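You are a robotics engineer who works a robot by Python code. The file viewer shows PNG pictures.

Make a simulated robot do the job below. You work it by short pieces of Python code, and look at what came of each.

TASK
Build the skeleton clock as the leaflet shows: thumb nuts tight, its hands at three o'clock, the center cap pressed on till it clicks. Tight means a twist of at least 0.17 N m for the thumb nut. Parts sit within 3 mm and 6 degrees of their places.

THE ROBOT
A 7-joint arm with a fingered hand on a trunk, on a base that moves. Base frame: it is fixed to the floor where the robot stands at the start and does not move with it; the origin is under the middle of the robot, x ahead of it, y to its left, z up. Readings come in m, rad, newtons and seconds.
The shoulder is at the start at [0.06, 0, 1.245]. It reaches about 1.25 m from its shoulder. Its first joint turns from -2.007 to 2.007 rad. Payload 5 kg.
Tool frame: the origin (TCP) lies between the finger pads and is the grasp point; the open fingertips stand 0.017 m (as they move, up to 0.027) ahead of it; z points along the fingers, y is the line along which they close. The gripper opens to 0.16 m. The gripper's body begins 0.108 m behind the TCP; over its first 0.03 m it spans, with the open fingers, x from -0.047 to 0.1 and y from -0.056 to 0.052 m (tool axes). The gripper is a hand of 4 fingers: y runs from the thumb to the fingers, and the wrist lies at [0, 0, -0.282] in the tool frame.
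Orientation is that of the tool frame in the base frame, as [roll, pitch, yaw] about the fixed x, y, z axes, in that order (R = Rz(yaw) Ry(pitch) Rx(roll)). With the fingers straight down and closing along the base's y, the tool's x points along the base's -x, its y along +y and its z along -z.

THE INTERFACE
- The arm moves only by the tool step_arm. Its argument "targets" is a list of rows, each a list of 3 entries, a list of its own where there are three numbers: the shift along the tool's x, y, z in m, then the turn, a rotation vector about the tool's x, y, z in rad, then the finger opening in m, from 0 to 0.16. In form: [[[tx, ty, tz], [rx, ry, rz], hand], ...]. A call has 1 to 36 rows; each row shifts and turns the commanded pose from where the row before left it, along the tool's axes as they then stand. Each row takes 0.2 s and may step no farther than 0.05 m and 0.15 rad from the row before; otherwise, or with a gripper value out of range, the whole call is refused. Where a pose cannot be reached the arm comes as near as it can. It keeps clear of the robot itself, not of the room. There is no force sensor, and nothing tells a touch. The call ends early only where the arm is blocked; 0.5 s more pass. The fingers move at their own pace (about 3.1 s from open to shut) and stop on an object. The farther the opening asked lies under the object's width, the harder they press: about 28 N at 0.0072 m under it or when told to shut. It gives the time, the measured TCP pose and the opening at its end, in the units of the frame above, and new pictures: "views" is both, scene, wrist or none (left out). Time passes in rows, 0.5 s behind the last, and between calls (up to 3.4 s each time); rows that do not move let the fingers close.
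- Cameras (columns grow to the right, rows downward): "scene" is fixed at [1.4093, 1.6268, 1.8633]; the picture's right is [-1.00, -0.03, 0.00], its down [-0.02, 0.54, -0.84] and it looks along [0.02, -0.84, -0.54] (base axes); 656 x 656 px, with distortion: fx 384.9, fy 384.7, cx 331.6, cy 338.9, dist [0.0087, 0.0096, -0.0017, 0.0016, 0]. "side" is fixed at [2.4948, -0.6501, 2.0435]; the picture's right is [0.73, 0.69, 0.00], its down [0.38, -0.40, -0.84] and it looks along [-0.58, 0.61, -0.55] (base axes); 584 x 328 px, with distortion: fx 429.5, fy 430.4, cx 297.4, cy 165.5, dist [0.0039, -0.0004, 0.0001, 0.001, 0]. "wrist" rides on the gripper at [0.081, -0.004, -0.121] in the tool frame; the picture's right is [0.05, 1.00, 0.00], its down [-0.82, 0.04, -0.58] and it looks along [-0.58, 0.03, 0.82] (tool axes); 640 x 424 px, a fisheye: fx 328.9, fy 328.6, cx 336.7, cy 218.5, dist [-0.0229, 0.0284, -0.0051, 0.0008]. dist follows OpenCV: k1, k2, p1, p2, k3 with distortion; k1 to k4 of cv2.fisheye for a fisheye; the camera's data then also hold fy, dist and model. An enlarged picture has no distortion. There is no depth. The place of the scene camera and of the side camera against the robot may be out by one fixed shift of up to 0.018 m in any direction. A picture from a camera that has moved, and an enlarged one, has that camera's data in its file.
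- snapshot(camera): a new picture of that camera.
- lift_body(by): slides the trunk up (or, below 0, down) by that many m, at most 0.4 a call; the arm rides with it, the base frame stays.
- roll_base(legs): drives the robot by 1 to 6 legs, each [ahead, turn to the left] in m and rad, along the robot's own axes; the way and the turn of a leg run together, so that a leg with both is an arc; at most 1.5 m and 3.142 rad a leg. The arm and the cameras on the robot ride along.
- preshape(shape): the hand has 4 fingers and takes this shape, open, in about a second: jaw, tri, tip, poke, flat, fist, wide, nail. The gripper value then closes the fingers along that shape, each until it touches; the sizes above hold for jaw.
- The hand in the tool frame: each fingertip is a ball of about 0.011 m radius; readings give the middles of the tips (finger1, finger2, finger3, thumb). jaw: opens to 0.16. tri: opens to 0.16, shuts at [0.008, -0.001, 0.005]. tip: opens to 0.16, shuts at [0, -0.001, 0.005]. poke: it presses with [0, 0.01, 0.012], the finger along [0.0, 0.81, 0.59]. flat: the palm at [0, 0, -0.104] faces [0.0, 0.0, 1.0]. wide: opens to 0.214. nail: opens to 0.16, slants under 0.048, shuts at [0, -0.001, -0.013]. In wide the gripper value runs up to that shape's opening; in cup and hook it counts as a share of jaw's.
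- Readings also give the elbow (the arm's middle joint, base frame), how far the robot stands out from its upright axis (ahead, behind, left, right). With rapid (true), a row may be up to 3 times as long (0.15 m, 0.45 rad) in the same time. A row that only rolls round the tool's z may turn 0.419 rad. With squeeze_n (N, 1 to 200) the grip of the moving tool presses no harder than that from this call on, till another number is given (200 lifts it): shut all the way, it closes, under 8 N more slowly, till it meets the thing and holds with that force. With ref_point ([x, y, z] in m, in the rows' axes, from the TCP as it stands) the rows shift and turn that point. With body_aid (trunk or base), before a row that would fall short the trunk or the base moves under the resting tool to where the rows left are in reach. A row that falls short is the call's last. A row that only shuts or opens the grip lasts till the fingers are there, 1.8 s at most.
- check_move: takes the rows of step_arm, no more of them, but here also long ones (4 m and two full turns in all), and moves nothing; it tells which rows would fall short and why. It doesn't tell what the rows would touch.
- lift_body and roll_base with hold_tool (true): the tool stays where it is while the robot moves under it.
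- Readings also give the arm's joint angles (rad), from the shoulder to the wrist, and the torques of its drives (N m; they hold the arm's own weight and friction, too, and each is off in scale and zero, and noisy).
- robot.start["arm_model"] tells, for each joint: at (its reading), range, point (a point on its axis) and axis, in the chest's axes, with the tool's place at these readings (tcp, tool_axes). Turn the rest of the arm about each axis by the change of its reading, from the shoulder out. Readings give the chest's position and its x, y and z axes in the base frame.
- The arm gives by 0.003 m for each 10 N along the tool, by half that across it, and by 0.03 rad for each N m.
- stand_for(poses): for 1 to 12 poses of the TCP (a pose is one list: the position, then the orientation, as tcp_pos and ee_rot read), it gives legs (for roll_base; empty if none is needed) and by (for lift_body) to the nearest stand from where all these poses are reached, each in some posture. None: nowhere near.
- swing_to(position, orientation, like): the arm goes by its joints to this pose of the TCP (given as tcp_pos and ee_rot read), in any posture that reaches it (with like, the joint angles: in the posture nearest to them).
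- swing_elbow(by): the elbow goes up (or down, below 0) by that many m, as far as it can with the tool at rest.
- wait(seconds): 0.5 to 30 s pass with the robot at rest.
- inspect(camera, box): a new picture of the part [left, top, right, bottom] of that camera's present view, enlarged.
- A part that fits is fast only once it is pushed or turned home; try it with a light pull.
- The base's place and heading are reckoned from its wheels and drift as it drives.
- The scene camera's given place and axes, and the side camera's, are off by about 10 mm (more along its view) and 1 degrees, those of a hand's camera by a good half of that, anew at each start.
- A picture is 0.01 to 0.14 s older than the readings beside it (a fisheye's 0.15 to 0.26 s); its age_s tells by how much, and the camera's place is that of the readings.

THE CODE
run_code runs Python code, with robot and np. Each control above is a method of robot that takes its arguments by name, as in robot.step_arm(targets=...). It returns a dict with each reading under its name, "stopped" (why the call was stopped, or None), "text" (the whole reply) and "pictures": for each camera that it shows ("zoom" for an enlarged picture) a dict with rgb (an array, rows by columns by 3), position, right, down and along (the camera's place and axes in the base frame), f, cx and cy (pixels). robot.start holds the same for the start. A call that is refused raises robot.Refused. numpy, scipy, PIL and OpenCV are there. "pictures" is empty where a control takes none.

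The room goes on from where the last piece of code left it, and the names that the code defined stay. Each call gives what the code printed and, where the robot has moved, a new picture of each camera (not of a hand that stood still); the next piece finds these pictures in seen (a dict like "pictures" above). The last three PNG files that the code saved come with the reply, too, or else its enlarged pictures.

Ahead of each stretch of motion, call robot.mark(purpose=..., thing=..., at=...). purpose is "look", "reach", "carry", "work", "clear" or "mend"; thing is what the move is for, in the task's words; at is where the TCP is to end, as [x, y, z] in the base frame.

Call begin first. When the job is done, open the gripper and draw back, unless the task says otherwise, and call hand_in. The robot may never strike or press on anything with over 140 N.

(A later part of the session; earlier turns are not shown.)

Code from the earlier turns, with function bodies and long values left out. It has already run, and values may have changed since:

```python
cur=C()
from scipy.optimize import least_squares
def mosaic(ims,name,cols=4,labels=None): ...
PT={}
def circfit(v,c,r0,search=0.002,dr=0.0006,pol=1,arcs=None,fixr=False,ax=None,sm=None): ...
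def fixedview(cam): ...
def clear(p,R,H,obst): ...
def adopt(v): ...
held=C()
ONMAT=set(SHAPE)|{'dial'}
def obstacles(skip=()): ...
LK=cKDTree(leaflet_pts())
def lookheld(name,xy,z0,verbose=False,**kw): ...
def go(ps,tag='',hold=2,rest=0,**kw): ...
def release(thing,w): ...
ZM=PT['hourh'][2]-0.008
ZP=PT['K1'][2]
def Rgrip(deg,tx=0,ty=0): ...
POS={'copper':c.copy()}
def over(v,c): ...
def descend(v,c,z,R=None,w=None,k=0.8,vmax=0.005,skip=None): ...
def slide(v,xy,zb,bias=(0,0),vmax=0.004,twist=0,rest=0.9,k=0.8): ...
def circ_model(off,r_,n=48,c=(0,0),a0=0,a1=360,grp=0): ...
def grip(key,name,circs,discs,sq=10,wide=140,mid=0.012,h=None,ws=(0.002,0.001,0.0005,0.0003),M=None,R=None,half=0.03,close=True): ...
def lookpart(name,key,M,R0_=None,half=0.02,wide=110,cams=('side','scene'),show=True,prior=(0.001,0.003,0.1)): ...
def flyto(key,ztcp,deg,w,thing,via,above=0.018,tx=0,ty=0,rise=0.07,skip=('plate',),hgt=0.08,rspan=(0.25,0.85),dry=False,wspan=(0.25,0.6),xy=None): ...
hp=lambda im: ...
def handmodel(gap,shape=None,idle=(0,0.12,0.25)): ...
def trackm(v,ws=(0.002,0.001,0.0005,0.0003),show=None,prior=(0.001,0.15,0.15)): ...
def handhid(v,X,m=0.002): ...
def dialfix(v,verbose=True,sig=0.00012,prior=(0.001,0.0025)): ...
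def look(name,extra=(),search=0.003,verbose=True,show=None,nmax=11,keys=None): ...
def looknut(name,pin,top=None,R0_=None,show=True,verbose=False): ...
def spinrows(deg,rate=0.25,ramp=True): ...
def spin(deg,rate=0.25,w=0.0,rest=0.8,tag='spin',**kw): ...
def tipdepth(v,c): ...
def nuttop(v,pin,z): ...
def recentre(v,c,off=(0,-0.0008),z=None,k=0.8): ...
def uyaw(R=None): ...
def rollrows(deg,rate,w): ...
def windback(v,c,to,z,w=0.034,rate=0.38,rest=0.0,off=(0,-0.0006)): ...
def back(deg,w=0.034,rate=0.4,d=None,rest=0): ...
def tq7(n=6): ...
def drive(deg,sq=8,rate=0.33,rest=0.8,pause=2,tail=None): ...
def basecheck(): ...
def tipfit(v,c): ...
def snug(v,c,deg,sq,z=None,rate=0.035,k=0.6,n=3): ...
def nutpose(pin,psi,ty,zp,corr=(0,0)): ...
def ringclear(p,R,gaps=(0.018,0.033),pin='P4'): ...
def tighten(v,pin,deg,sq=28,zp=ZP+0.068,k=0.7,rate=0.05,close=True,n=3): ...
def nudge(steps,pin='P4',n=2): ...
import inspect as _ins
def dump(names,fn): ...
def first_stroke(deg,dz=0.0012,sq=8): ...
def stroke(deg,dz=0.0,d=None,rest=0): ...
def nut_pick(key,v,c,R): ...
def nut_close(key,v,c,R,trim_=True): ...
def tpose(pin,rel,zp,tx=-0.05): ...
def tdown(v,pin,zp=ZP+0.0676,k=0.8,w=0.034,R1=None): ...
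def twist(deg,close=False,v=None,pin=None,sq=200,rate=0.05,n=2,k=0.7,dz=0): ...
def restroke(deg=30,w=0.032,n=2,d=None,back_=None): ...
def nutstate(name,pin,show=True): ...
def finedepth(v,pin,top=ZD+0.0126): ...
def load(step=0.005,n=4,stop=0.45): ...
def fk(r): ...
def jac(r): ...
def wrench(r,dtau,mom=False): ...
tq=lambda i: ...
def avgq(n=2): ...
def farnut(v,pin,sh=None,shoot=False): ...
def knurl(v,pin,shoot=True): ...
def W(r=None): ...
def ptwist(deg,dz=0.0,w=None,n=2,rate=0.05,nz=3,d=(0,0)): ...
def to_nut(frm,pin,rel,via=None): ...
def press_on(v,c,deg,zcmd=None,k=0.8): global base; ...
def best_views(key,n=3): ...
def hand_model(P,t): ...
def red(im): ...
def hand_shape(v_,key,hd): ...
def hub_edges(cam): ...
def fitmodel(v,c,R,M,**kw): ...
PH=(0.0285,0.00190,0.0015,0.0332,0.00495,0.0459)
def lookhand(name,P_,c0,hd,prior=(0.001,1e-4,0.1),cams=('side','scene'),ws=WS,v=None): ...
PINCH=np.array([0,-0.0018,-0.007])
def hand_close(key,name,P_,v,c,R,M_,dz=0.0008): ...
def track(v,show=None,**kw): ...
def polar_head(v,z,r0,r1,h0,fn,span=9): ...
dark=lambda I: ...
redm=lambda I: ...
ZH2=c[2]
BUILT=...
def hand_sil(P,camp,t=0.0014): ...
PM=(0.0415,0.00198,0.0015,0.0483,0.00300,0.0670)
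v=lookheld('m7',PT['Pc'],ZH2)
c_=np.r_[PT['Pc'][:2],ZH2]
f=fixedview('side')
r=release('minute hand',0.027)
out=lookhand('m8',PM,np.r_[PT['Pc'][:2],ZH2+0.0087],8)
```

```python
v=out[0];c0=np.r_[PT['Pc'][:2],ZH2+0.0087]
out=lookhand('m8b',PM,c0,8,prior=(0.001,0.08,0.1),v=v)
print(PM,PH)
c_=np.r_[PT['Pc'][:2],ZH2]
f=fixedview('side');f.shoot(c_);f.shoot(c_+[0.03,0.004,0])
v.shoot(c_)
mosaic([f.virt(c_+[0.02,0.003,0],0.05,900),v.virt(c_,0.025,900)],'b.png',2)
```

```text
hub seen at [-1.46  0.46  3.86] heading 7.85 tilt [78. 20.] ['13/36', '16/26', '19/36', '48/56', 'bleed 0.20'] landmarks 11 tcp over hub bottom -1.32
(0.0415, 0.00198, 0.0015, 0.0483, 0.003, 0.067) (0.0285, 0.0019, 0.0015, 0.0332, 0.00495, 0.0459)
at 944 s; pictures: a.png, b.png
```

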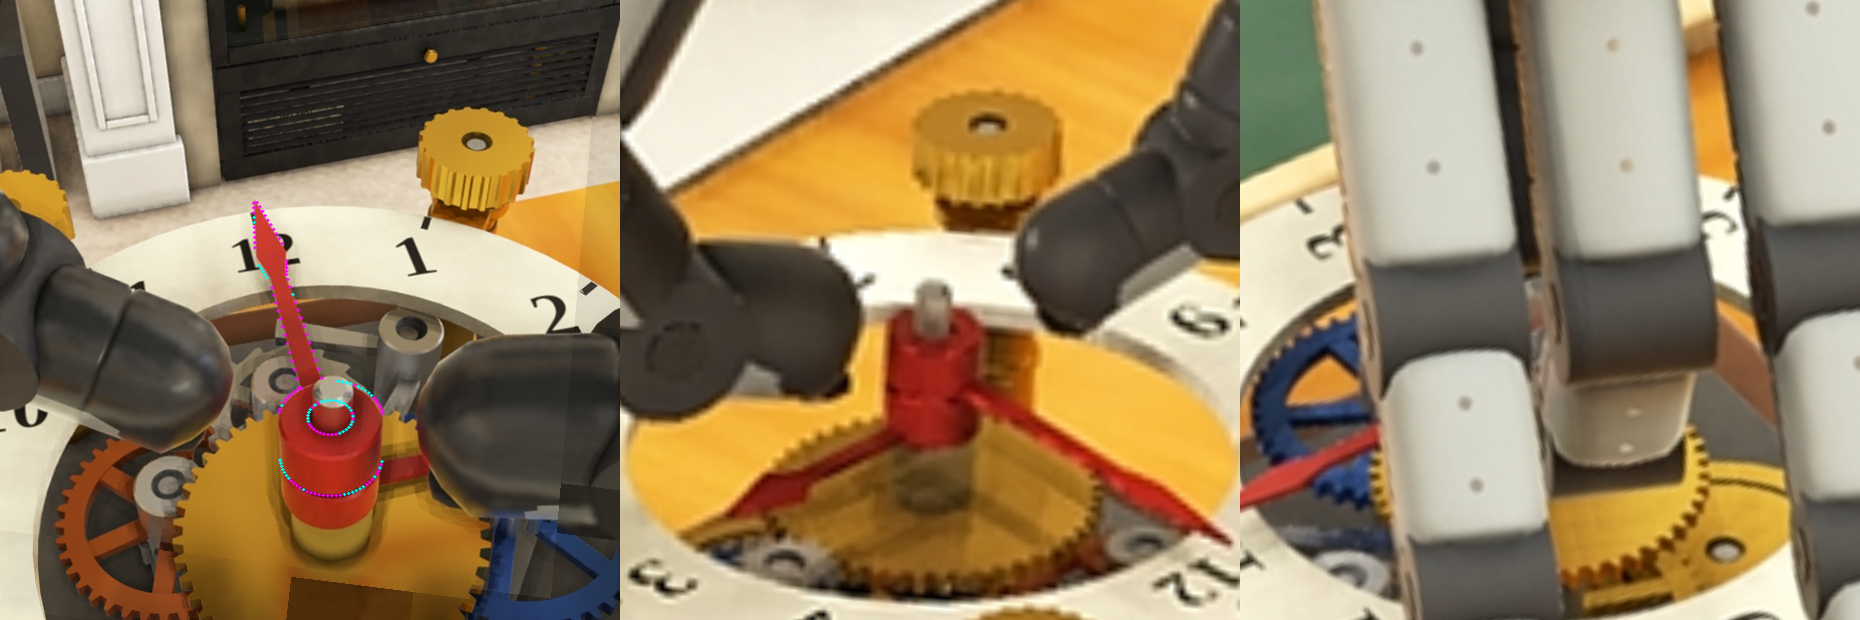

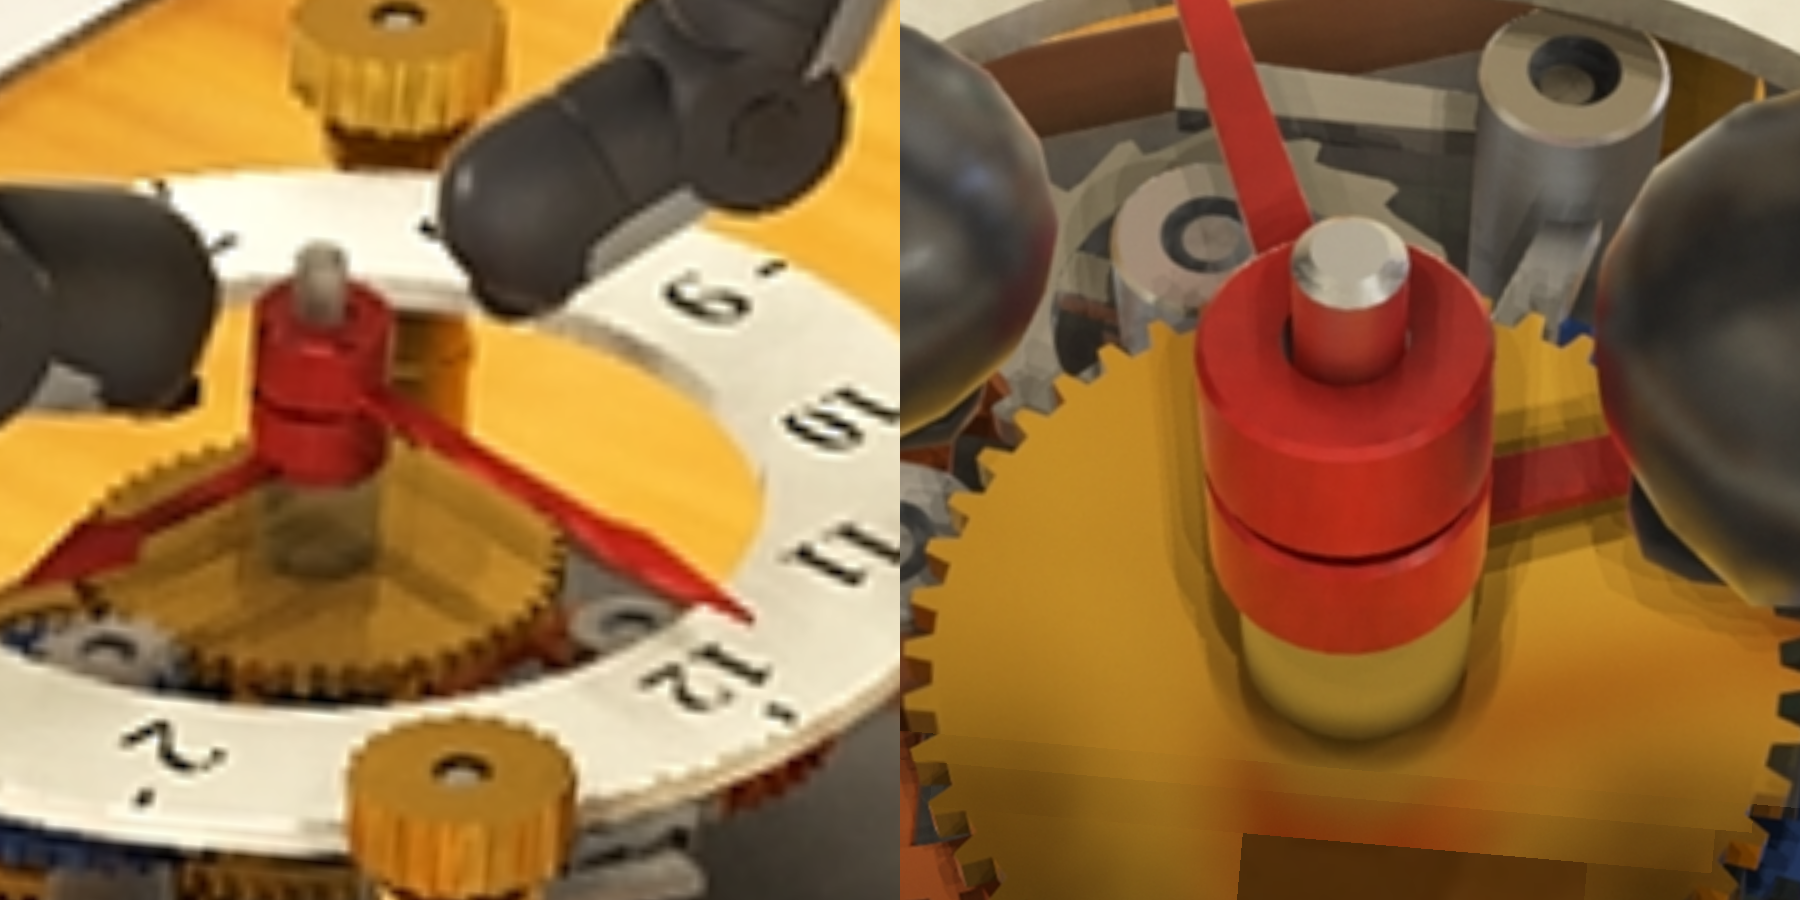

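View /workdir/runs/start0/page.png

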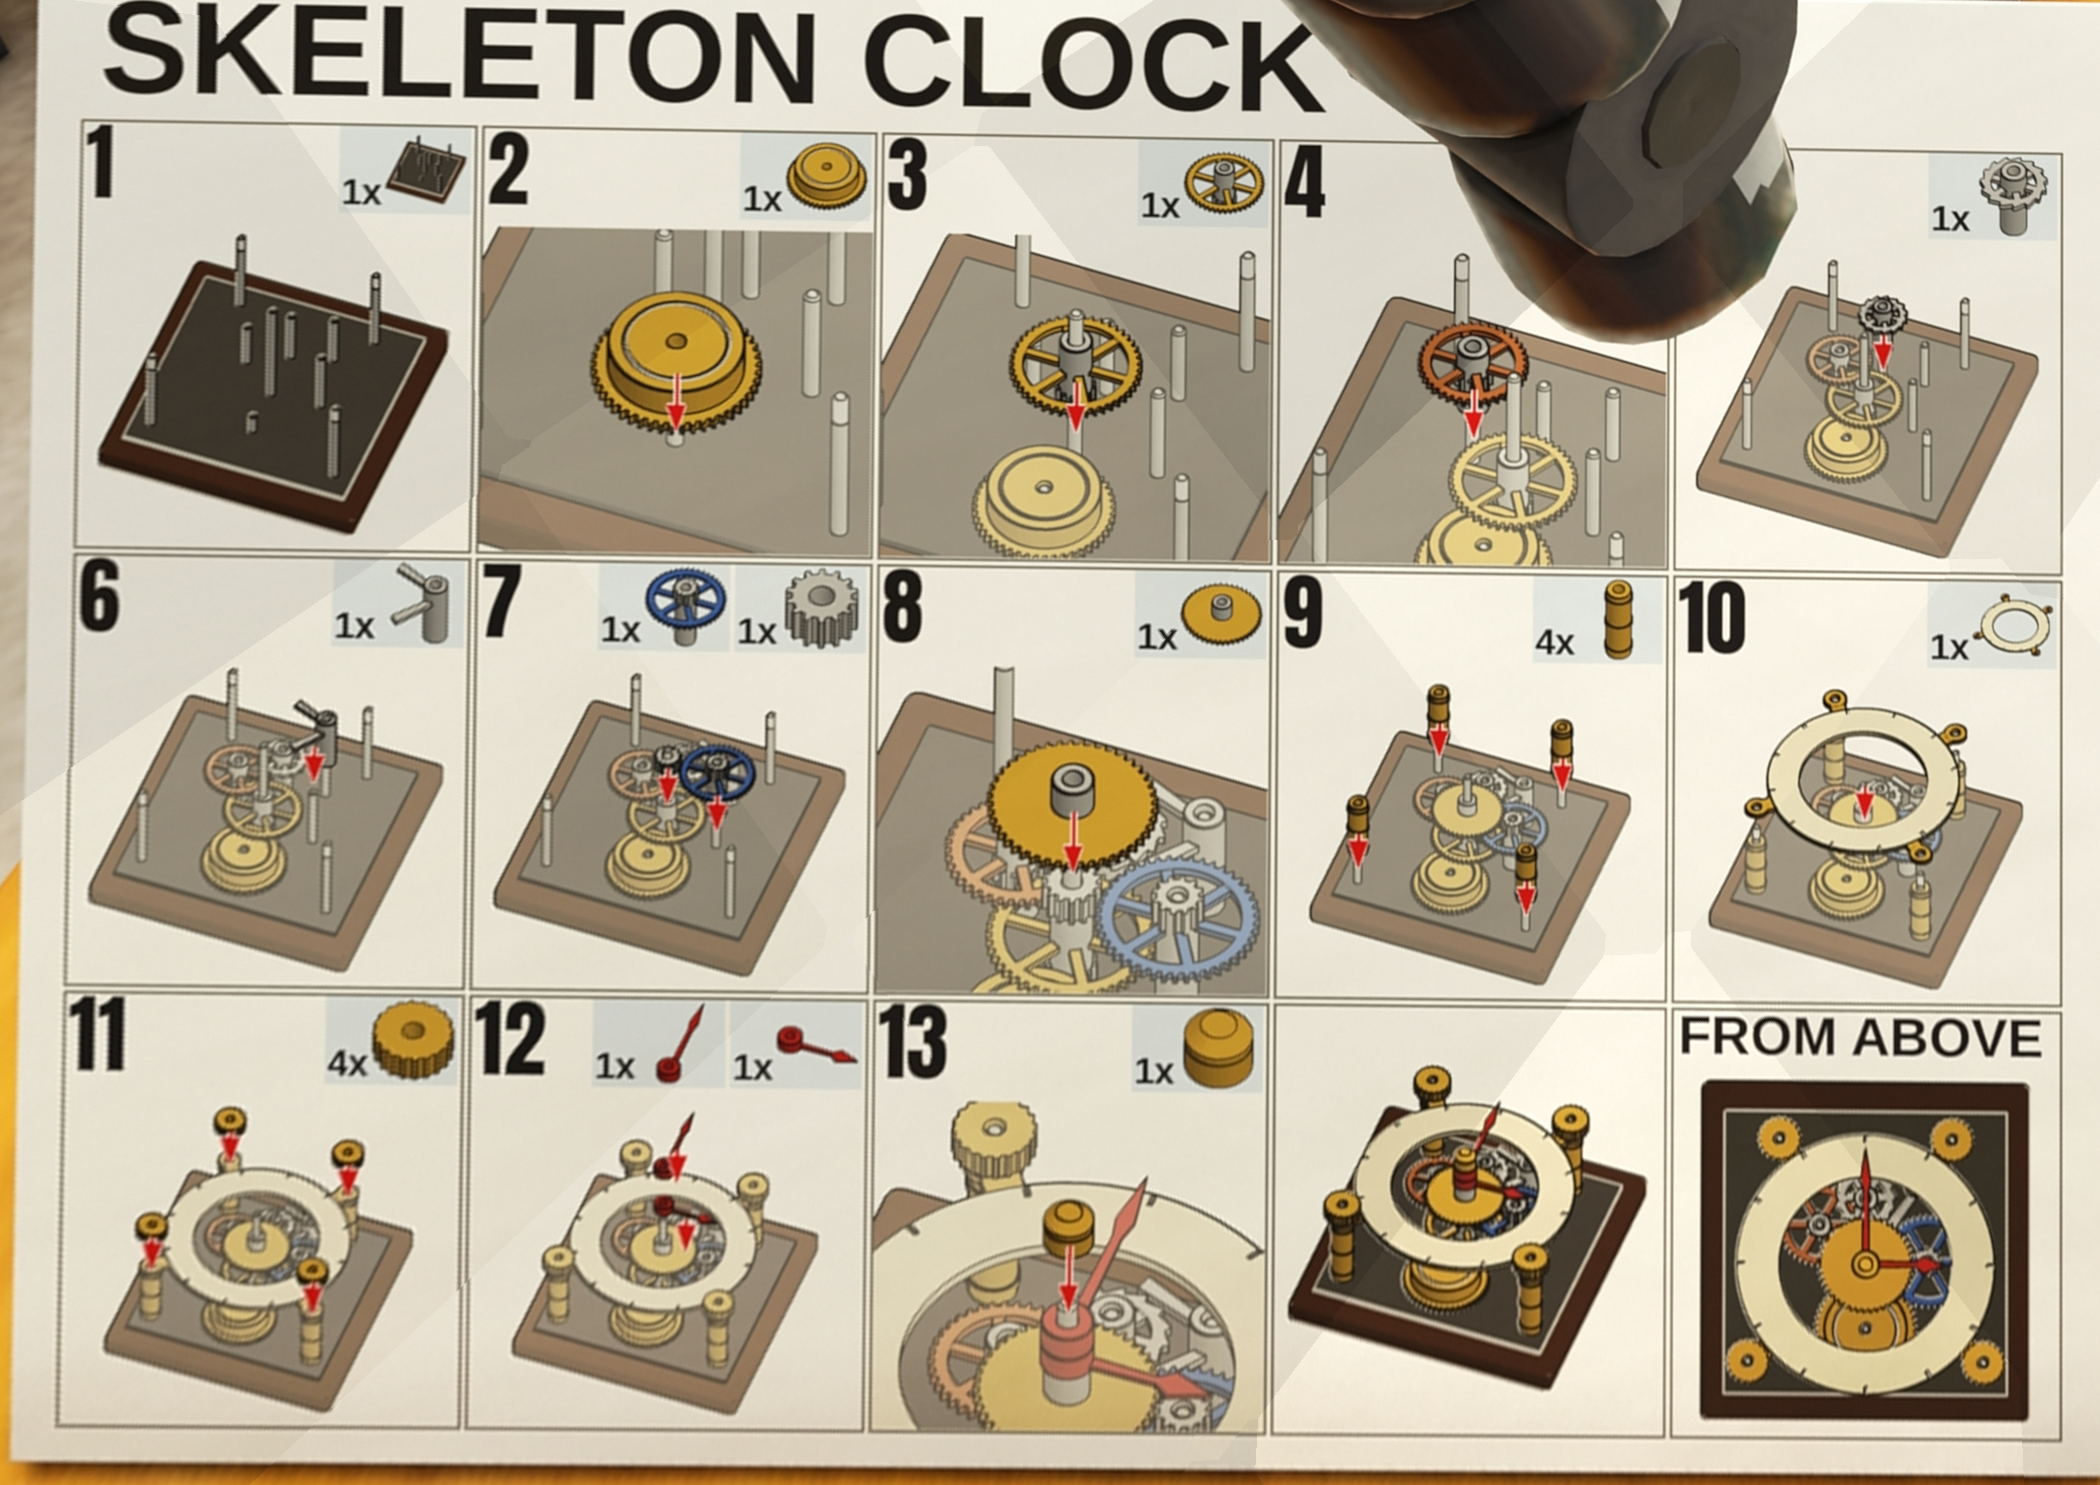

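```python
c_=np.r_[PT['cap'][:2],ZM+0.005];ims=[]
for cam in ('side','scene'):
    f=fixedview(cam);f.shoot(c_);ims.append(f.virt(c_,0.05,700))
mosaic(ims,'a.png',2)
```

```text
at 944 s; pictures: a.png
```

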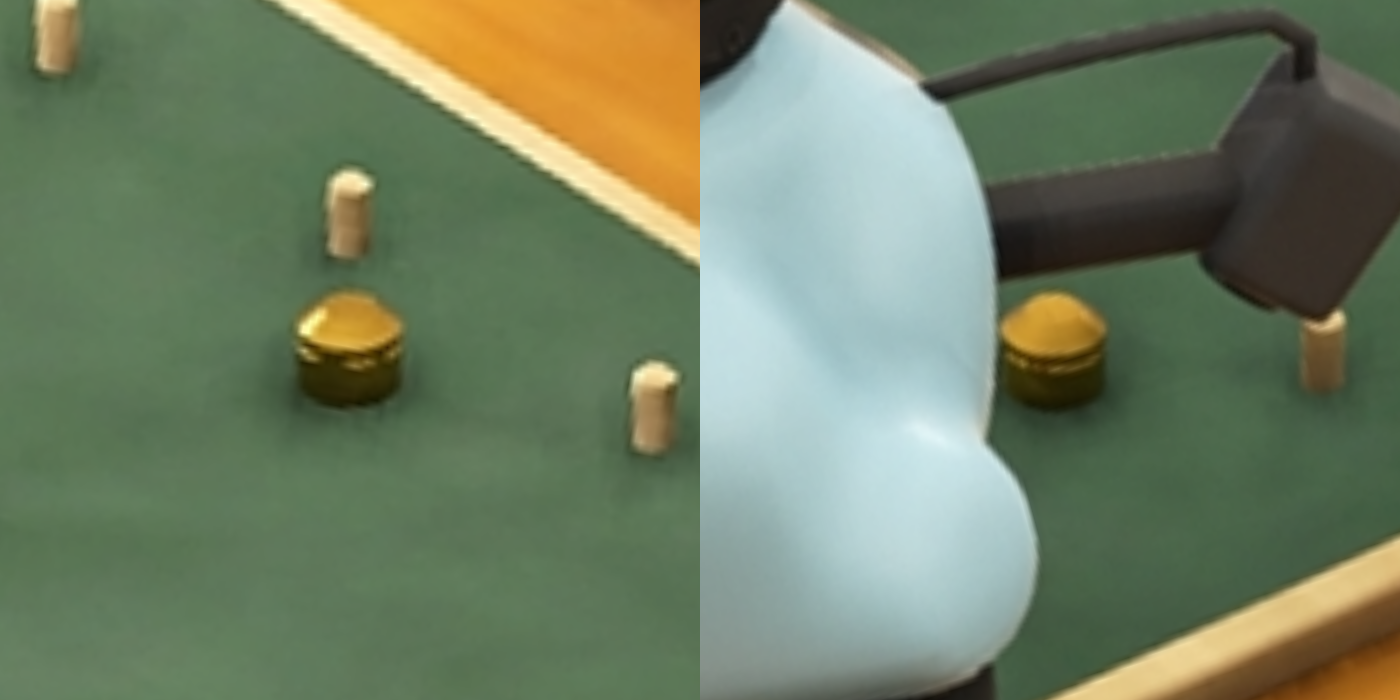

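```python
print([ (o[0],np.round(o[1][:2],3).tolist()) for o in obstacles(('plate',)) if np.linalg.norm(o[1][:2]-PT['cap'][:2])<0.2], ONMAT, PT['cap']-[0,0,ZM])
f=fixedview('side')
pegs=[(0.725,0.308),(0.656,0.294),(0.693,0.21),(0.588,0.28),(0.794,0.321)]
PEG=[('peg%d'%i,np.array(p_),0.003,ZM,ZM+0.013) for i,p_ in enumerate(pegs)]
# top-down mosaics of the mat region from the side camera
import cv2
xs=np.arange(0.52,0.92,0.0005);ys=np.arange(0.10,0.45,0.0005)
for q in [(0.6,0.3),(0.7,0.33),(0.8,0.33),(0.7,0.2),(0.8,0.2),(0.6,0.2)]: f.shoot(np.r_[q,ZM],100)
X=np.stack(np.meshgrid(xs,ys[::-1]),-1);X=np.concatenate([X,np.full(X.shape[:2]+(1,),ZM+0.003)],-1)
im=np.clip(f.sample(X),0,255).astype(np.uint8).copy()
for x in np.arange(0.55,0.92,0.05):
    cv2.line(im,(int((x-0.52)/0.0005),0),(int((x-0.52)/0.0005),700),(255,255,255),1);cv2.putText(im,'%.2f'%x,(int((x-0.52)/0.0005),690),0,0.45,(255,255,255))
for y in np.arange(0.15,0.45,0.05):
    cv2.line(im,(0,int((0.45-y)/0.0005)),(800,int((0.45-y)/0.0005)),(255,255,255),1);cv2.putText(im,'%.2f'%y,(0,int((0.45-y)/0.0005)),0,0.45,(255,255,255))
from PIL import Image
Image.fromarray(im).save('a.png')
for deg in range(-180,180,10):
    R=Rgrip(deg,-0.06,0);g=np.r_[PT['cap'][:2]-(R@PINCH)[:2],ZM]
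    H=handmodel(0.026)[0];H2=np.concatenate([H,[[0,0,z,0.05,1] for z in(-0.17,-0.22,-0.28)],[[0.1,0,-0.13,0.03,1]]])
    d=clear(g,R,H,PEG);print(deg,round(d[0]*1e3,1),d[1],'leaflet',round((LK.query(H2[:,:3]@R.T+g)[0]-H2[:,3]).min()*1e3),np.round((g+R@[0.03,0.123,-0.013])[:2],3),np.round((g+R@[-0.03,0.123,-0.013])[:2],3))
```

```text
[('cap', [0.691, 0.276]), ('cap', [0.691, 0.276]), ('peg', [0.621, 0.109]), ('peg', [0.693, 0.21]), ('peg', [0.794, 0.321]), ('peg', [0.725, 0.308]), ('peg', [0.656, 0.294]), ('peg', [0.588, 0.28]), ('rail', [0.792, 0.14]), ('rail', [0.775, 0.222]), ('rail', [0.801, 0.142]), ('rail', [0.785, 0.224]), ('rail', [0.811, 0.144]), ('rail', [0.795, 0.226]), ('rail', [0.821, 0.146]), ('rail', [0.805, 0.228]), ('rail', [0.831, 0.148]), ('rail', [0.815, 0.23]), ('rail', [0.841, 0.15]), ('rail', [0.824, 0.232]), ('rail', [0.834, 0.234]), ('rail', [0.844, 0.236]), ('rail', [0.854, 0.238]), ('rail', [0.864, 0.24]), ('rail', [0.873, 0.242]), ('rail', [0.883, 0.244])] {'cap'} [0.6912 0.2763 0.011 ]
-180 7.0 peg2 leaflet 75 [0.721 0.152] [0.661 0.152]
-170 8.4 peg2 leaflet 79 [0.742 0.159] [0.683 0.149]
-160 10.8 peg1 leaflet 83 [0.762 0.17 ] [0.705 0.149]
-150 5.3 peg1 leaflet 82 [0.779 0.184] [0.727 0.154]
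-140 -0.7 peg1 leaflet 80 [0.794 0.2  ] [0.748 0.162]
-130 -6.7 peg1 leaflet 78 [0.806 0.219] [0.767 0.173]
-120 -10.8 peg1 leaflet 74 [0.814 0.24 ] [0.784 0.188]
-110 -9.9 peg1 leaflet 70 [0.818 0.262] [0.798 0.206]
-100 -4.6 peg1 leaflet 55 [0.819 0.284] [0.808 0.225]
-90 1.4 peg4 leaflet 40 [0.815 0.306] [0.815 0.246]
-80 -9.7 peg4 leaflet 28 [0.808 0.327] [0.819 0.268]
-70 5.4 peg0 leaflet 20 [0.798 0.347] [0.818 0.291]
-60 -0.3 peg0 leaflet 20 [0.784 0.364] [0.814 0.312]
-50 -10.0 peg4 leaflet 26 [0.767 0.379] [0.806 0.333]
-40 -2.8 peg0 leaflet 38 [0.748 0.391] [0.794 0.352]
-30 1.6 peg0 leaflet 53 [0.727 0.399] [0.779 0.369]
-20 7.7 peg0 leaflet 69 [0.705 0.403] [0.762 0.383]
-10 5.7 peg2 leaflet 78 [0.683 0.404] [0.742 0.393]
0 2.7 peg2 leaflet 69 [0.661 0.4  ] [0.721 0.4  ]
10 4.3 peg2 leaflet 58 [0.64  0.393] [0.699 0.404]
20 9.7 peg2 leaflet 46 [0.62  0.383] [0.677 0.403]
30 7.7 peg1 leaflet 36 [0.603 0.369] [0.655 0.399]
40 2.1 peg1 leaflet 38 [0.588 0.352] [0.634 0.391]
50 -3.1 peg1 leaflet 43 [0.577 0.333] [0.615 0.379]
60 -5.9 peg1 leaflet 36 [0.569 0.312] [0.599 0.364]
70 -12.2 peg3 leaflet 40 [0.564 0.291] [0.585 0.347]
80 -1.3 peg1 leaflet 54 [0.564 0.268] [0.574 0.327]
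90 4.1 peg1 leaflet 73 [0.567 0.246] [0.567 0.306]
100 -5.2 peg3 leaflet 89 [0.574 0.225] [0.564 0.284]
110 -5.5 peg3 leaflet 92 [0.585 0.206] [0.564 0.262]
120 -4.7 peg0 leaflet 91 [0.599 0.188] [0.569 0.24 ]
130 -9.0 peg0 leaflet 89 [0.615 0.173] [0.577 0.219]
140 -8.1 peg0 leaflet 86 [0.634 0.162] [0.588 0.2  ]
150 -2.3 peg0 leaflet 80 [0.655 0.154] [0.603 0.184]
160 4.7 peg0 leaflet 76 [0.677 0.149] [0.62 0.17]
170 9.7 peg2 leaflet 74 [0.699 0.149] [0.64  0.159]
at 944 s; pictures: a.png
```

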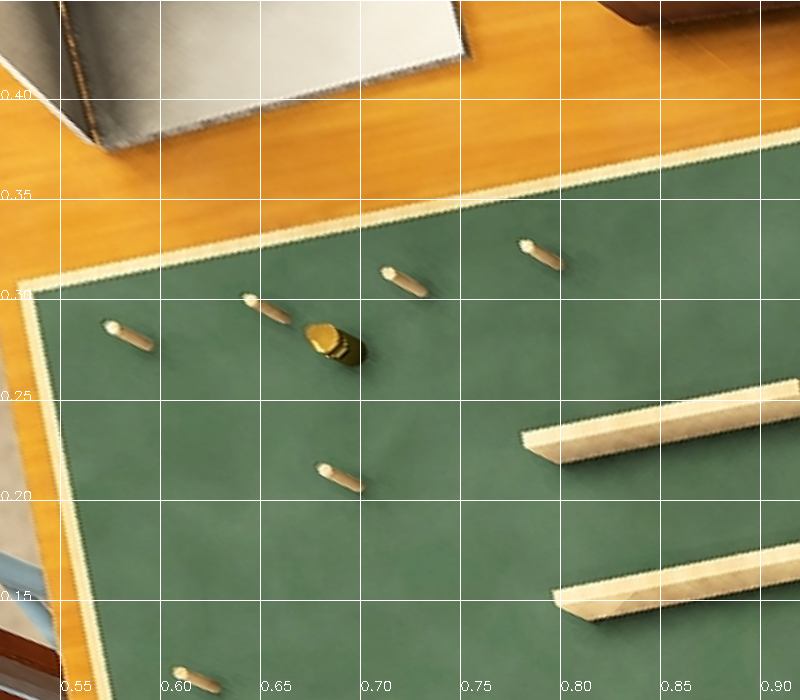

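```python
ZH3=ZH2+0.0087
BUILT.append(('minh',PT['Pc'].copy(),0.008,ZH2,ZH3))
for s in np.arange(0.012,0.068,0.005): BUILT.append(('minptr',PT['Pc']+s*np.array([np.cos(np.radians(8)),np.sin(np.radians(8)),0]),0.003,ZH2-0.006,ZH2+0.003))
held.head=None
adopt(v)
r=flyto('cap',ZM,-15,0.026,'center cap',[[0.80,0.41,0.985]],above=0.02,tx=-0.065,rise=0.045,hgt=0.07,skip=('plate','cap'))
if r is not None:
    c0=PT['cap'].copy();v=look('c0',extra=[c0],verbose=False);v.shoot(c0,50)
    ims=[v.virt(c0-[0,0,0.005],0.015,800)]
    for cam in ('side','scene'):
        f=fixedview(cam);f.shoot(c0);ims.append(f.virt(c0,0.04,500))
    mosaic(ims,'a.png',3)
```

```text
rows 15 least clearance mm 6.4 minh row 0 leaflet 4
every row is in reach
t 949.1 tcp [0.6921 0.2772 0.8729] err mm [ 0.4 -1.2  1. ] rot err mrad [-2.5  3.8 -0.8] w 0.0274 tq [-0.2, -35.0, 1.74, -5.52, 0.07, 0.15, 0.09]
[0.358, 0.764, 0.241, 2.135, -0.403, 0.272, -0.899]
at 949 s; pictures: scene, wrist, side
```

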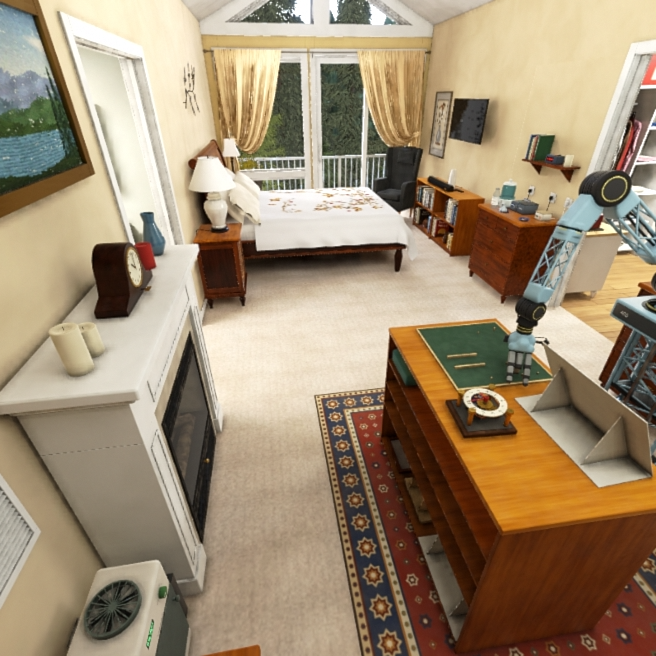

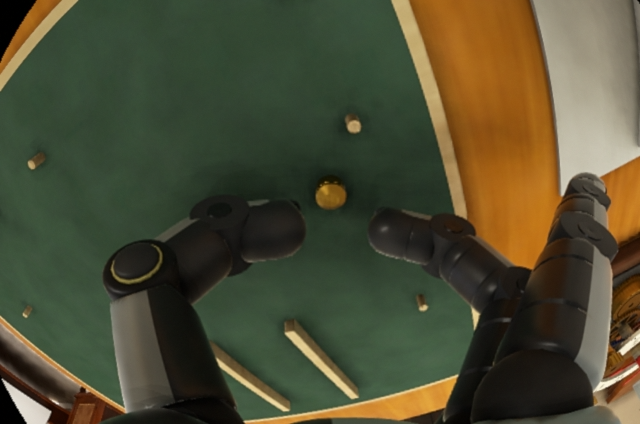

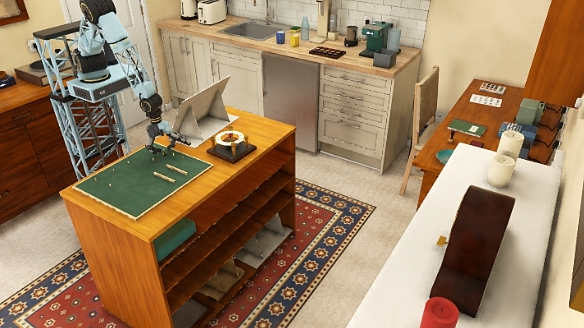

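```python
ims=[v.virt(c0-[0,0,0.005],0.015,800)]
for cam in ('side','scene'):
    f=fixedview(cam);f.shoot(c0);ims.append(f.virt(c0,0.04,500))
mosaic(ims,'c.png',3)
A=robot.start['pictures'];print(list(A))
o=[]
for cam,box in (('side',(160,65,245,155)),('scene',(510,335,656,495))):
    a=A[cam]['rgb'][box[1]:box[3],box[0]:box[2]];b=seen[cam]['rgb'][box[1]:box[3],box[0]:box[2]]
    s=480/a.shape[0];a=cv2.resize(a,None,fx=s,fy=s,interpolation=cv2.INTER_CUBIC)[:480];b=cv2.resize(b,None,fx=s,fy=s,interpolation=cv2.INTER_CUBIC)[:480]
    o+= [np.clip(128+2*(a.astype(int)-b.astype(int)),0,255).astype(np.uint8),b]
Image.fromarray(np.concatenate(o,1)).save('d.png')
```

```text
['scene', 'wrist', 'side']
at 949 s; pictures: d.png
```

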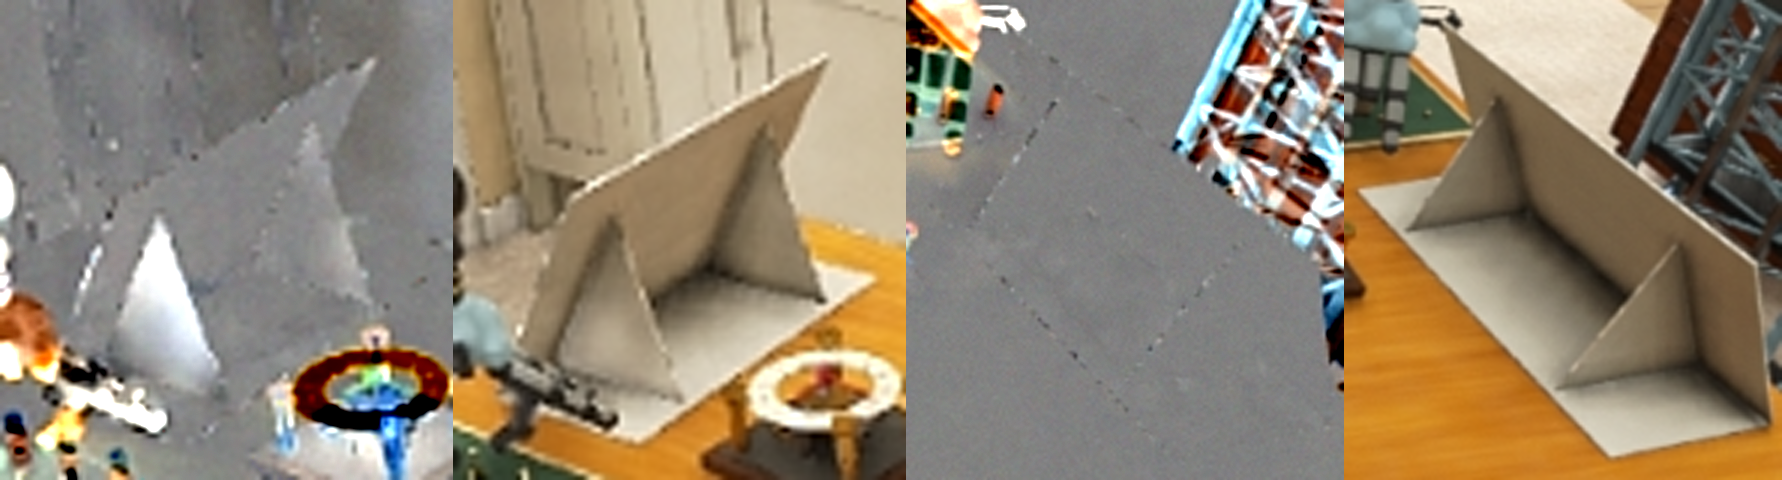

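```python
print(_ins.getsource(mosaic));import os;print(os.getcwd(),[(n,os.path.getmtime(n),os.path.getsize(n)) for n in ('a.png','c.png','d.png') if os.path.exists(n)])
print([i.shape for i in ims])
Image.fromarray(np.clip(ims[0],0,255).astype(np.uint8)).save('e.png')
```

```text
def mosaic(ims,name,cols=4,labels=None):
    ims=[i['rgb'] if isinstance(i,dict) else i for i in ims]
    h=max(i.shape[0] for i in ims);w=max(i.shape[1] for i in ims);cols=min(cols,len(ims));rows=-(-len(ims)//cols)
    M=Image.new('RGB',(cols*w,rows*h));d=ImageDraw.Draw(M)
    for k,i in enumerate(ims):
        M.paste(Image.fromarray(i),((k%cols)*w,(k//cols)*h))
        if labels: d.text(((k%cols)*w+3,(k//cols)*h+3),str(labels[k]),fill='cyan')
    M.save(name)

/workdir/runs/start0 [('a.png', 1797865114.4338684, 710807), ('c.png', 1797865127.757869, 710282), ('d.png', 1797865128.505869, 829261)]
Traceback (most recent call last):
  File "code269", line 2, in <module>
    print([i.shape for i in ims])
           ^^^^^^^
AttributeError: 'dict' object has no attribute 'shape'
at 949 s; pictures: none, as the robot has not moved
```

View /workdir/runs/start0/c.png

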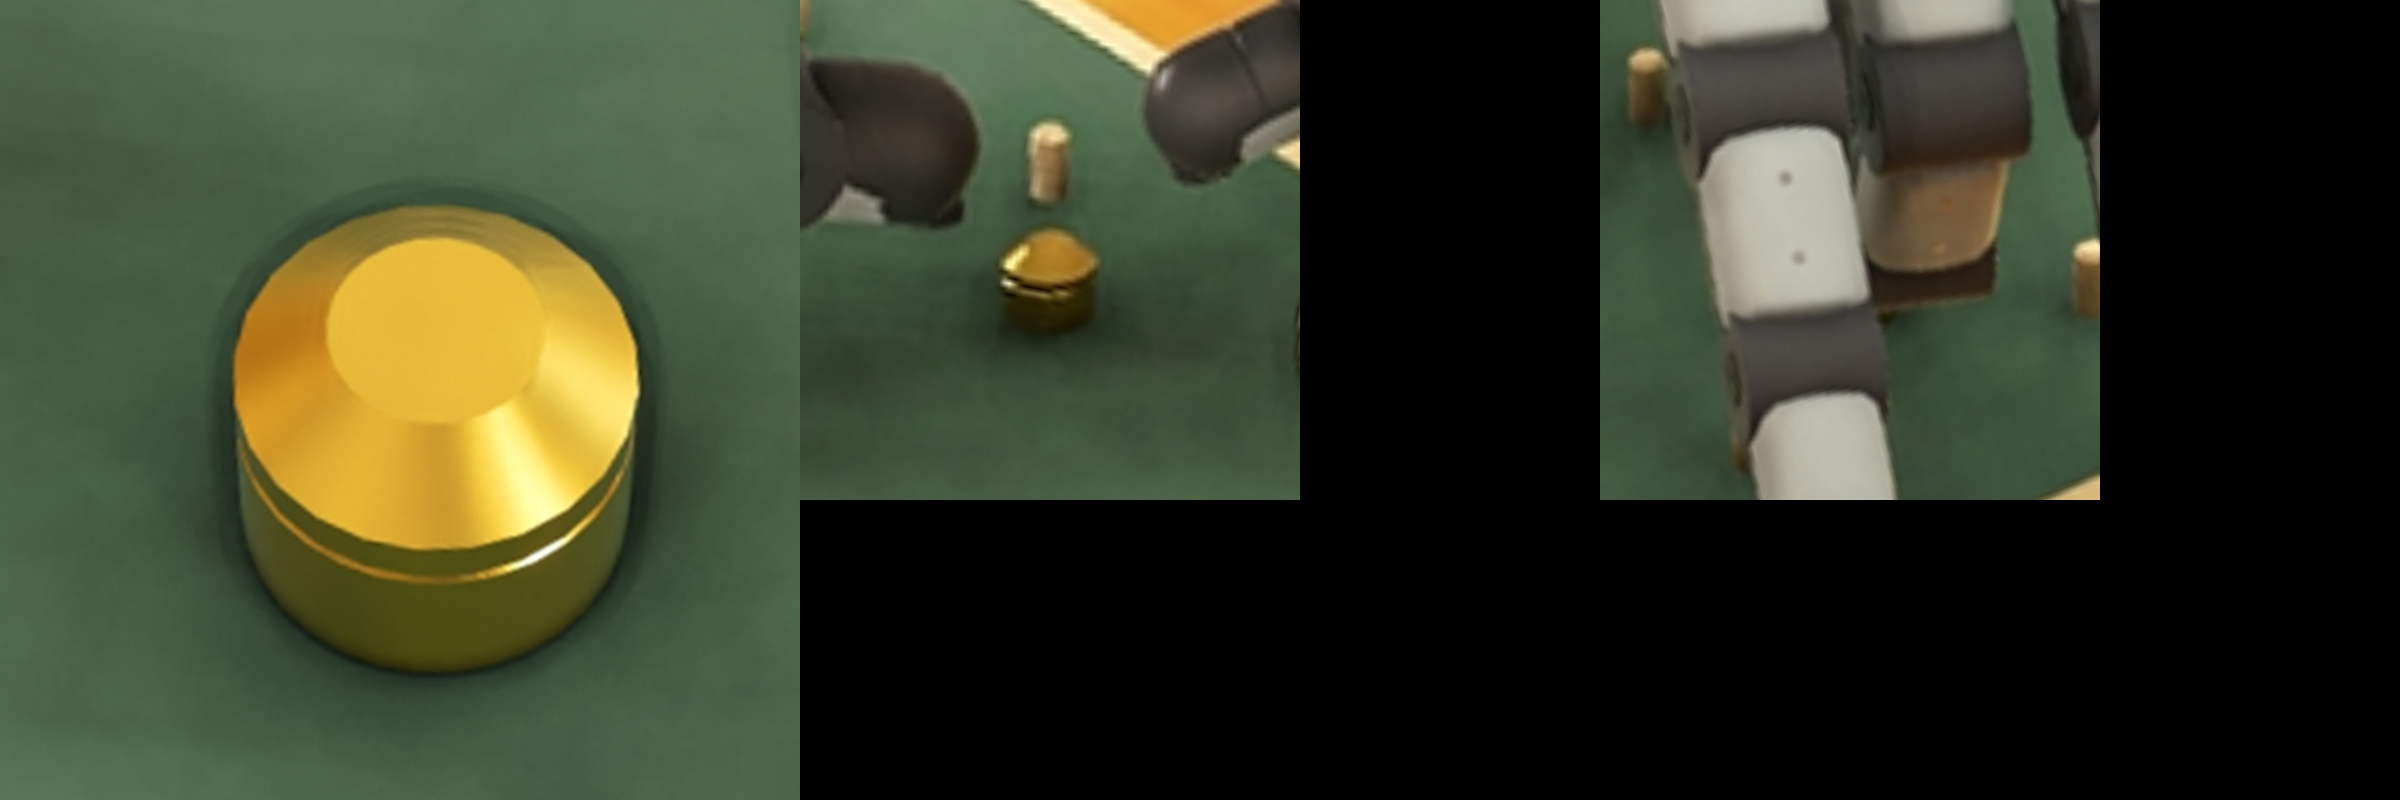

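```python
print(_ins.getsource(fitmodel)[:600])
az=np.arctan2(*(v.p-c0)[[1,0]])   # direction toward camera
near=lambda th,w=70: np.abs((th-az+np.pi)%(2*np.pi)-np.pi)<np.radians(w)
cc=c0+[0.0002,-0.0014,0]
T=circfit(v,cc,0.004,search=0.002,pol=0);S=circfit(v,cc-[0,0,0.003],0.0075,search=0.002,pol=-1)
B=circfit(v,np.r_[S['c'][:2],ZM],0.0075,search=0.002,pol=-1,arcs=lambda th:near(th,60),fixr=True)
for q_ in (T,S,B): print(np.round((q_['c']-c0)*1e3,2),round(q_['r']*1e3,2),q_['frac'],q_['rms'])
def res(p):
    o=[]
    for q_,z,r_ in ((T,ZM+p[2],p[3]),(S,ZM+p[4],p[5]),(B,ZM,p[5])):
        d_=q_['pts']-v.p;P_=v.p+d_*((z-v.p[2])/d_[:,2])[:,None];o.append((np.hypot(P_[:,0]-p[0],P_[:,1]-p[1])-r_)*1e4)
    return np.concatenate(o)
s_=least_squares(res,[*cc[:2],0.011,0.004,0.008,0.0075],x_scale=1e-3,loss='soft_l1');print(np.round(s_.x*1e3,2),np.abs(s_.fun).mean()/10,len(v.obs),(v.tp[2]-ZM)*1e3)
```

```text
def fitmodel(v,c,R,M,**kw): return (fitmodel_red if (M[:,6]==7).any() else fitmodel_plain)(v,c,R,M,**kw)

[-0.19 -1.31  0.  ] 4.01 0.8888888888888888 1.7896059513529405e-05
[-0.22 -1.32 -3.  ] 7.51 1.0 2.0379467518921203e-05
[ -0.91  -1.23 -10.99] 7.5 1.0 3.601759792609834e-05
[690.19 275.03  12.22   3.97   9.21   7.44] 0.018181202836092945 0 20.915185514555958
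at 949 s; pictures: none, as the robot has not moved
```

```python
HC=0.0122;azd=np.degrees(az)
MCAP=np.concatenate([circ_model(0,0.004,40,grp=0),circ_model(0.003,0.0075,64,grp=1),circ_model(HC,0.0075,30,a0=azd-62,a1=azd+62,grp=2)])
POS['cap']=np.array([0.6902,0.2750,ZM+HC])
sh=[];c,R,info=fitmodel(v,POS['cap'],np.eye(3),MCAP,show=sh,half=0.015,prior=(0.001,0.003,0.001),ws=(0.001,0.0005,0.0003));print(np.round((c-POS['cap'])*1e3,2),info);over(v,c)
POS['cap']=c.copy()
r=descend(v,c,c[2]-HC+0.0072,w=0.026,skip=('plate','cap','mat'))
v,c,R=lookpart('c1','cap',MCAP,half=0.02,wide=60,prior=(0.001,0.003,0.001))
```

```text
[ 0.53 -0.03 -0.86] ['38/40', '64/64', '30/30']
part off the pinch (tool x,y) mm [ 1.2  -0.32] pinch over top 16.45 balls (read) over top [23.  21.8] tilt [12.5 60.6]
rows 7 least clearance mm 8.0 peg row 6 leaflet 78
t 951.9 tcp [0.6906 0.2792 0.8506] err mm [-0.9  2.1 -0.8] rot err mrad [-0.4 -0.6  0.4] w 0.0274 tq [-0.15, -35.69, 1.23, -4.89, 0.05, 0.14, 0.08]
  part seen at [-0.09  1.25 -0.24] ['39/40', '63/64', '30/30'] landmarks 0 tcp over mat -0.96 tcp over part top -12.07
part off the pinch (tool x,y) mm [-1.19  0.11] pinch over top -5.2 balls (read) over top [1.4 0.2] tilt [12.8 61.5]
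at 952 s; pictures: scene, wrist, side, a.png
```

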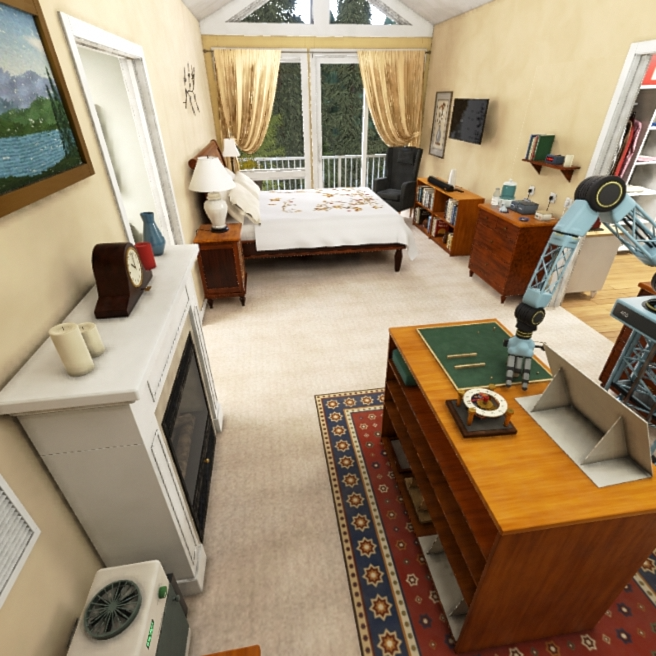

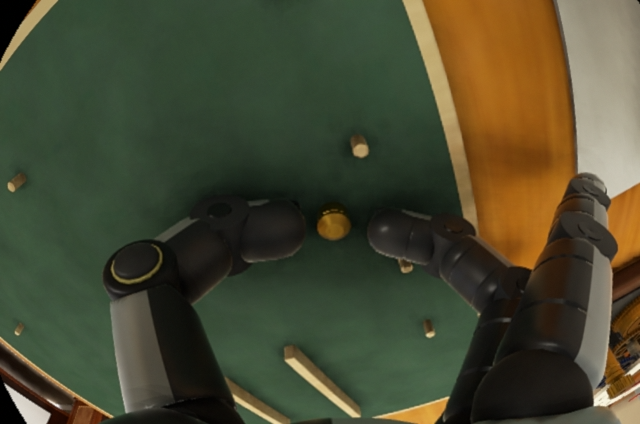

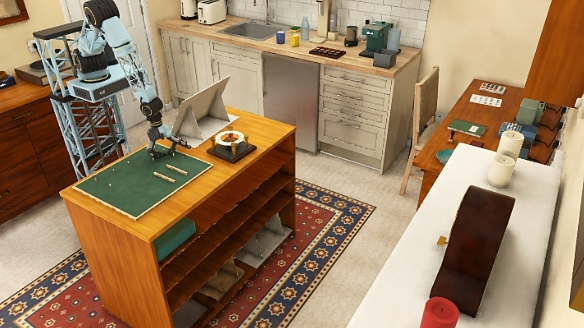

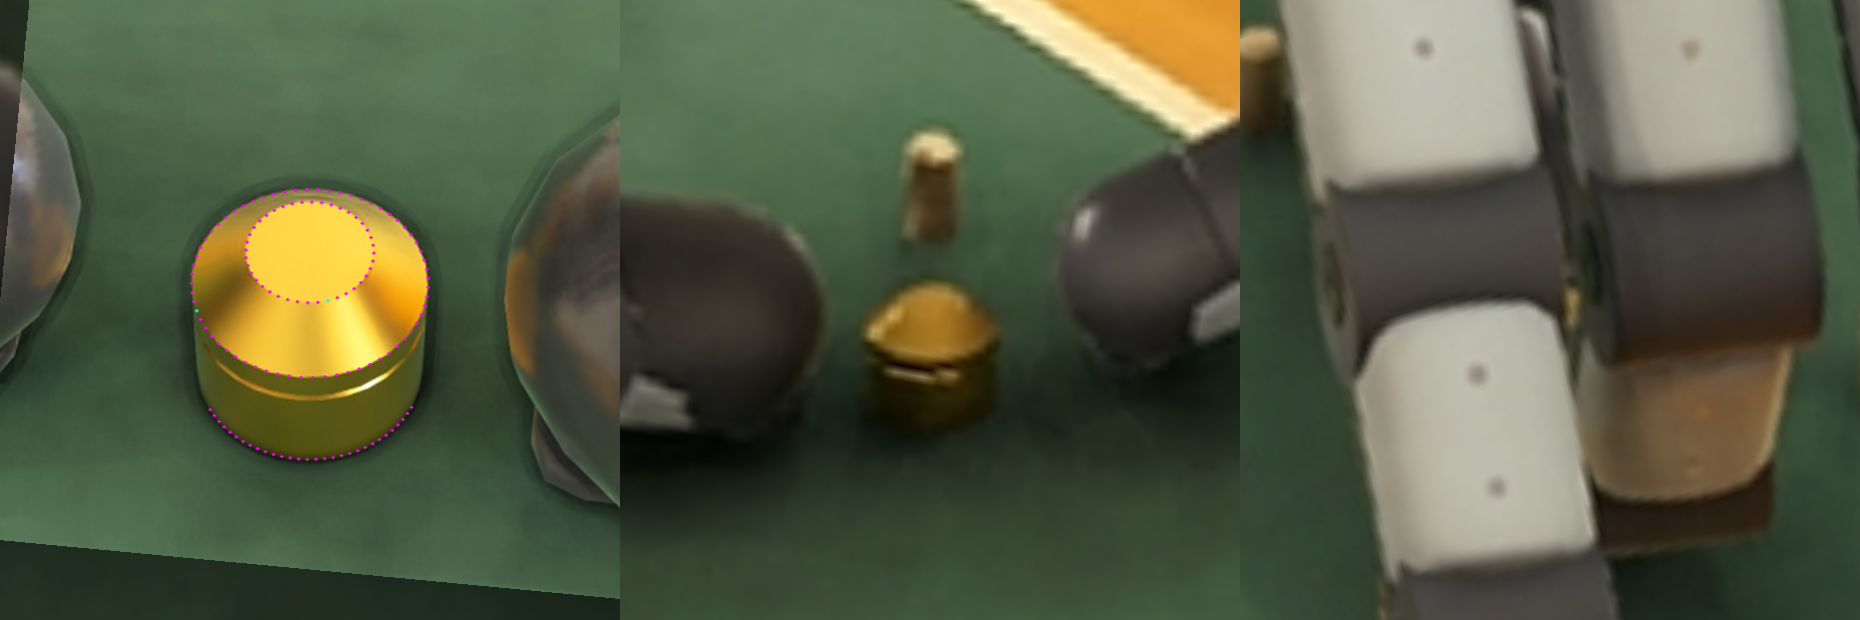

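```python
POS['cap']=c.copy();held.P=None;held.head=None
p=cur.p+cur.R@[-0.0009,0,0];p[2]=cur.p[2]
r=go([(p,cur.R,cur.w),(p,cur.R,0.0)],'close',hold=0,rest=0.8,squeeze_n=5);print(r['fingertips'])
v=grip('cap','c2',None,[(0,0.004),(0.003,0.0075),(0.011,0.0075)],sq=5,wide=60,mid=0.005,h=HC,M=MCAP,R=np.eye(3),half=0.02,close=False)
print(held.c,held.a)
```

```text
t 954.5 tcp [0.6905 0.2792 0.851 ] err mm [-1.9  2.3 -0.4] rot err mrad [-0.4 -0.6  0.4] w 0.0091 tq [-0.01, -35.01, 1.12, -4.6, 0.08, 0.2, 0.06]
[[0.0296, 0.1054, -0.0008], [-0.0004, 0.0139, -0.0128], [-0.0293, 0.1046, -0.0003], [0.0, -0.0187, -0.0138]]
  held: moved [ 0.92 -0.95 -0.52] turned mrad [ 6.2  2.7 46.5] ['31/31', '31/31', '29/29'] heading -2.65
bottom off axis mm [-1.23 -0.76] height over seat -0.63 tilt mrad [7.2 4.5]
  top in tool [ -0.07  -2.43 -12.14]
[-0.0001 -0.0024 -0.0121] [-0.003   0.0693 -0.9976]
at 954 s; pictures: scene, wrist, side, a.png
```

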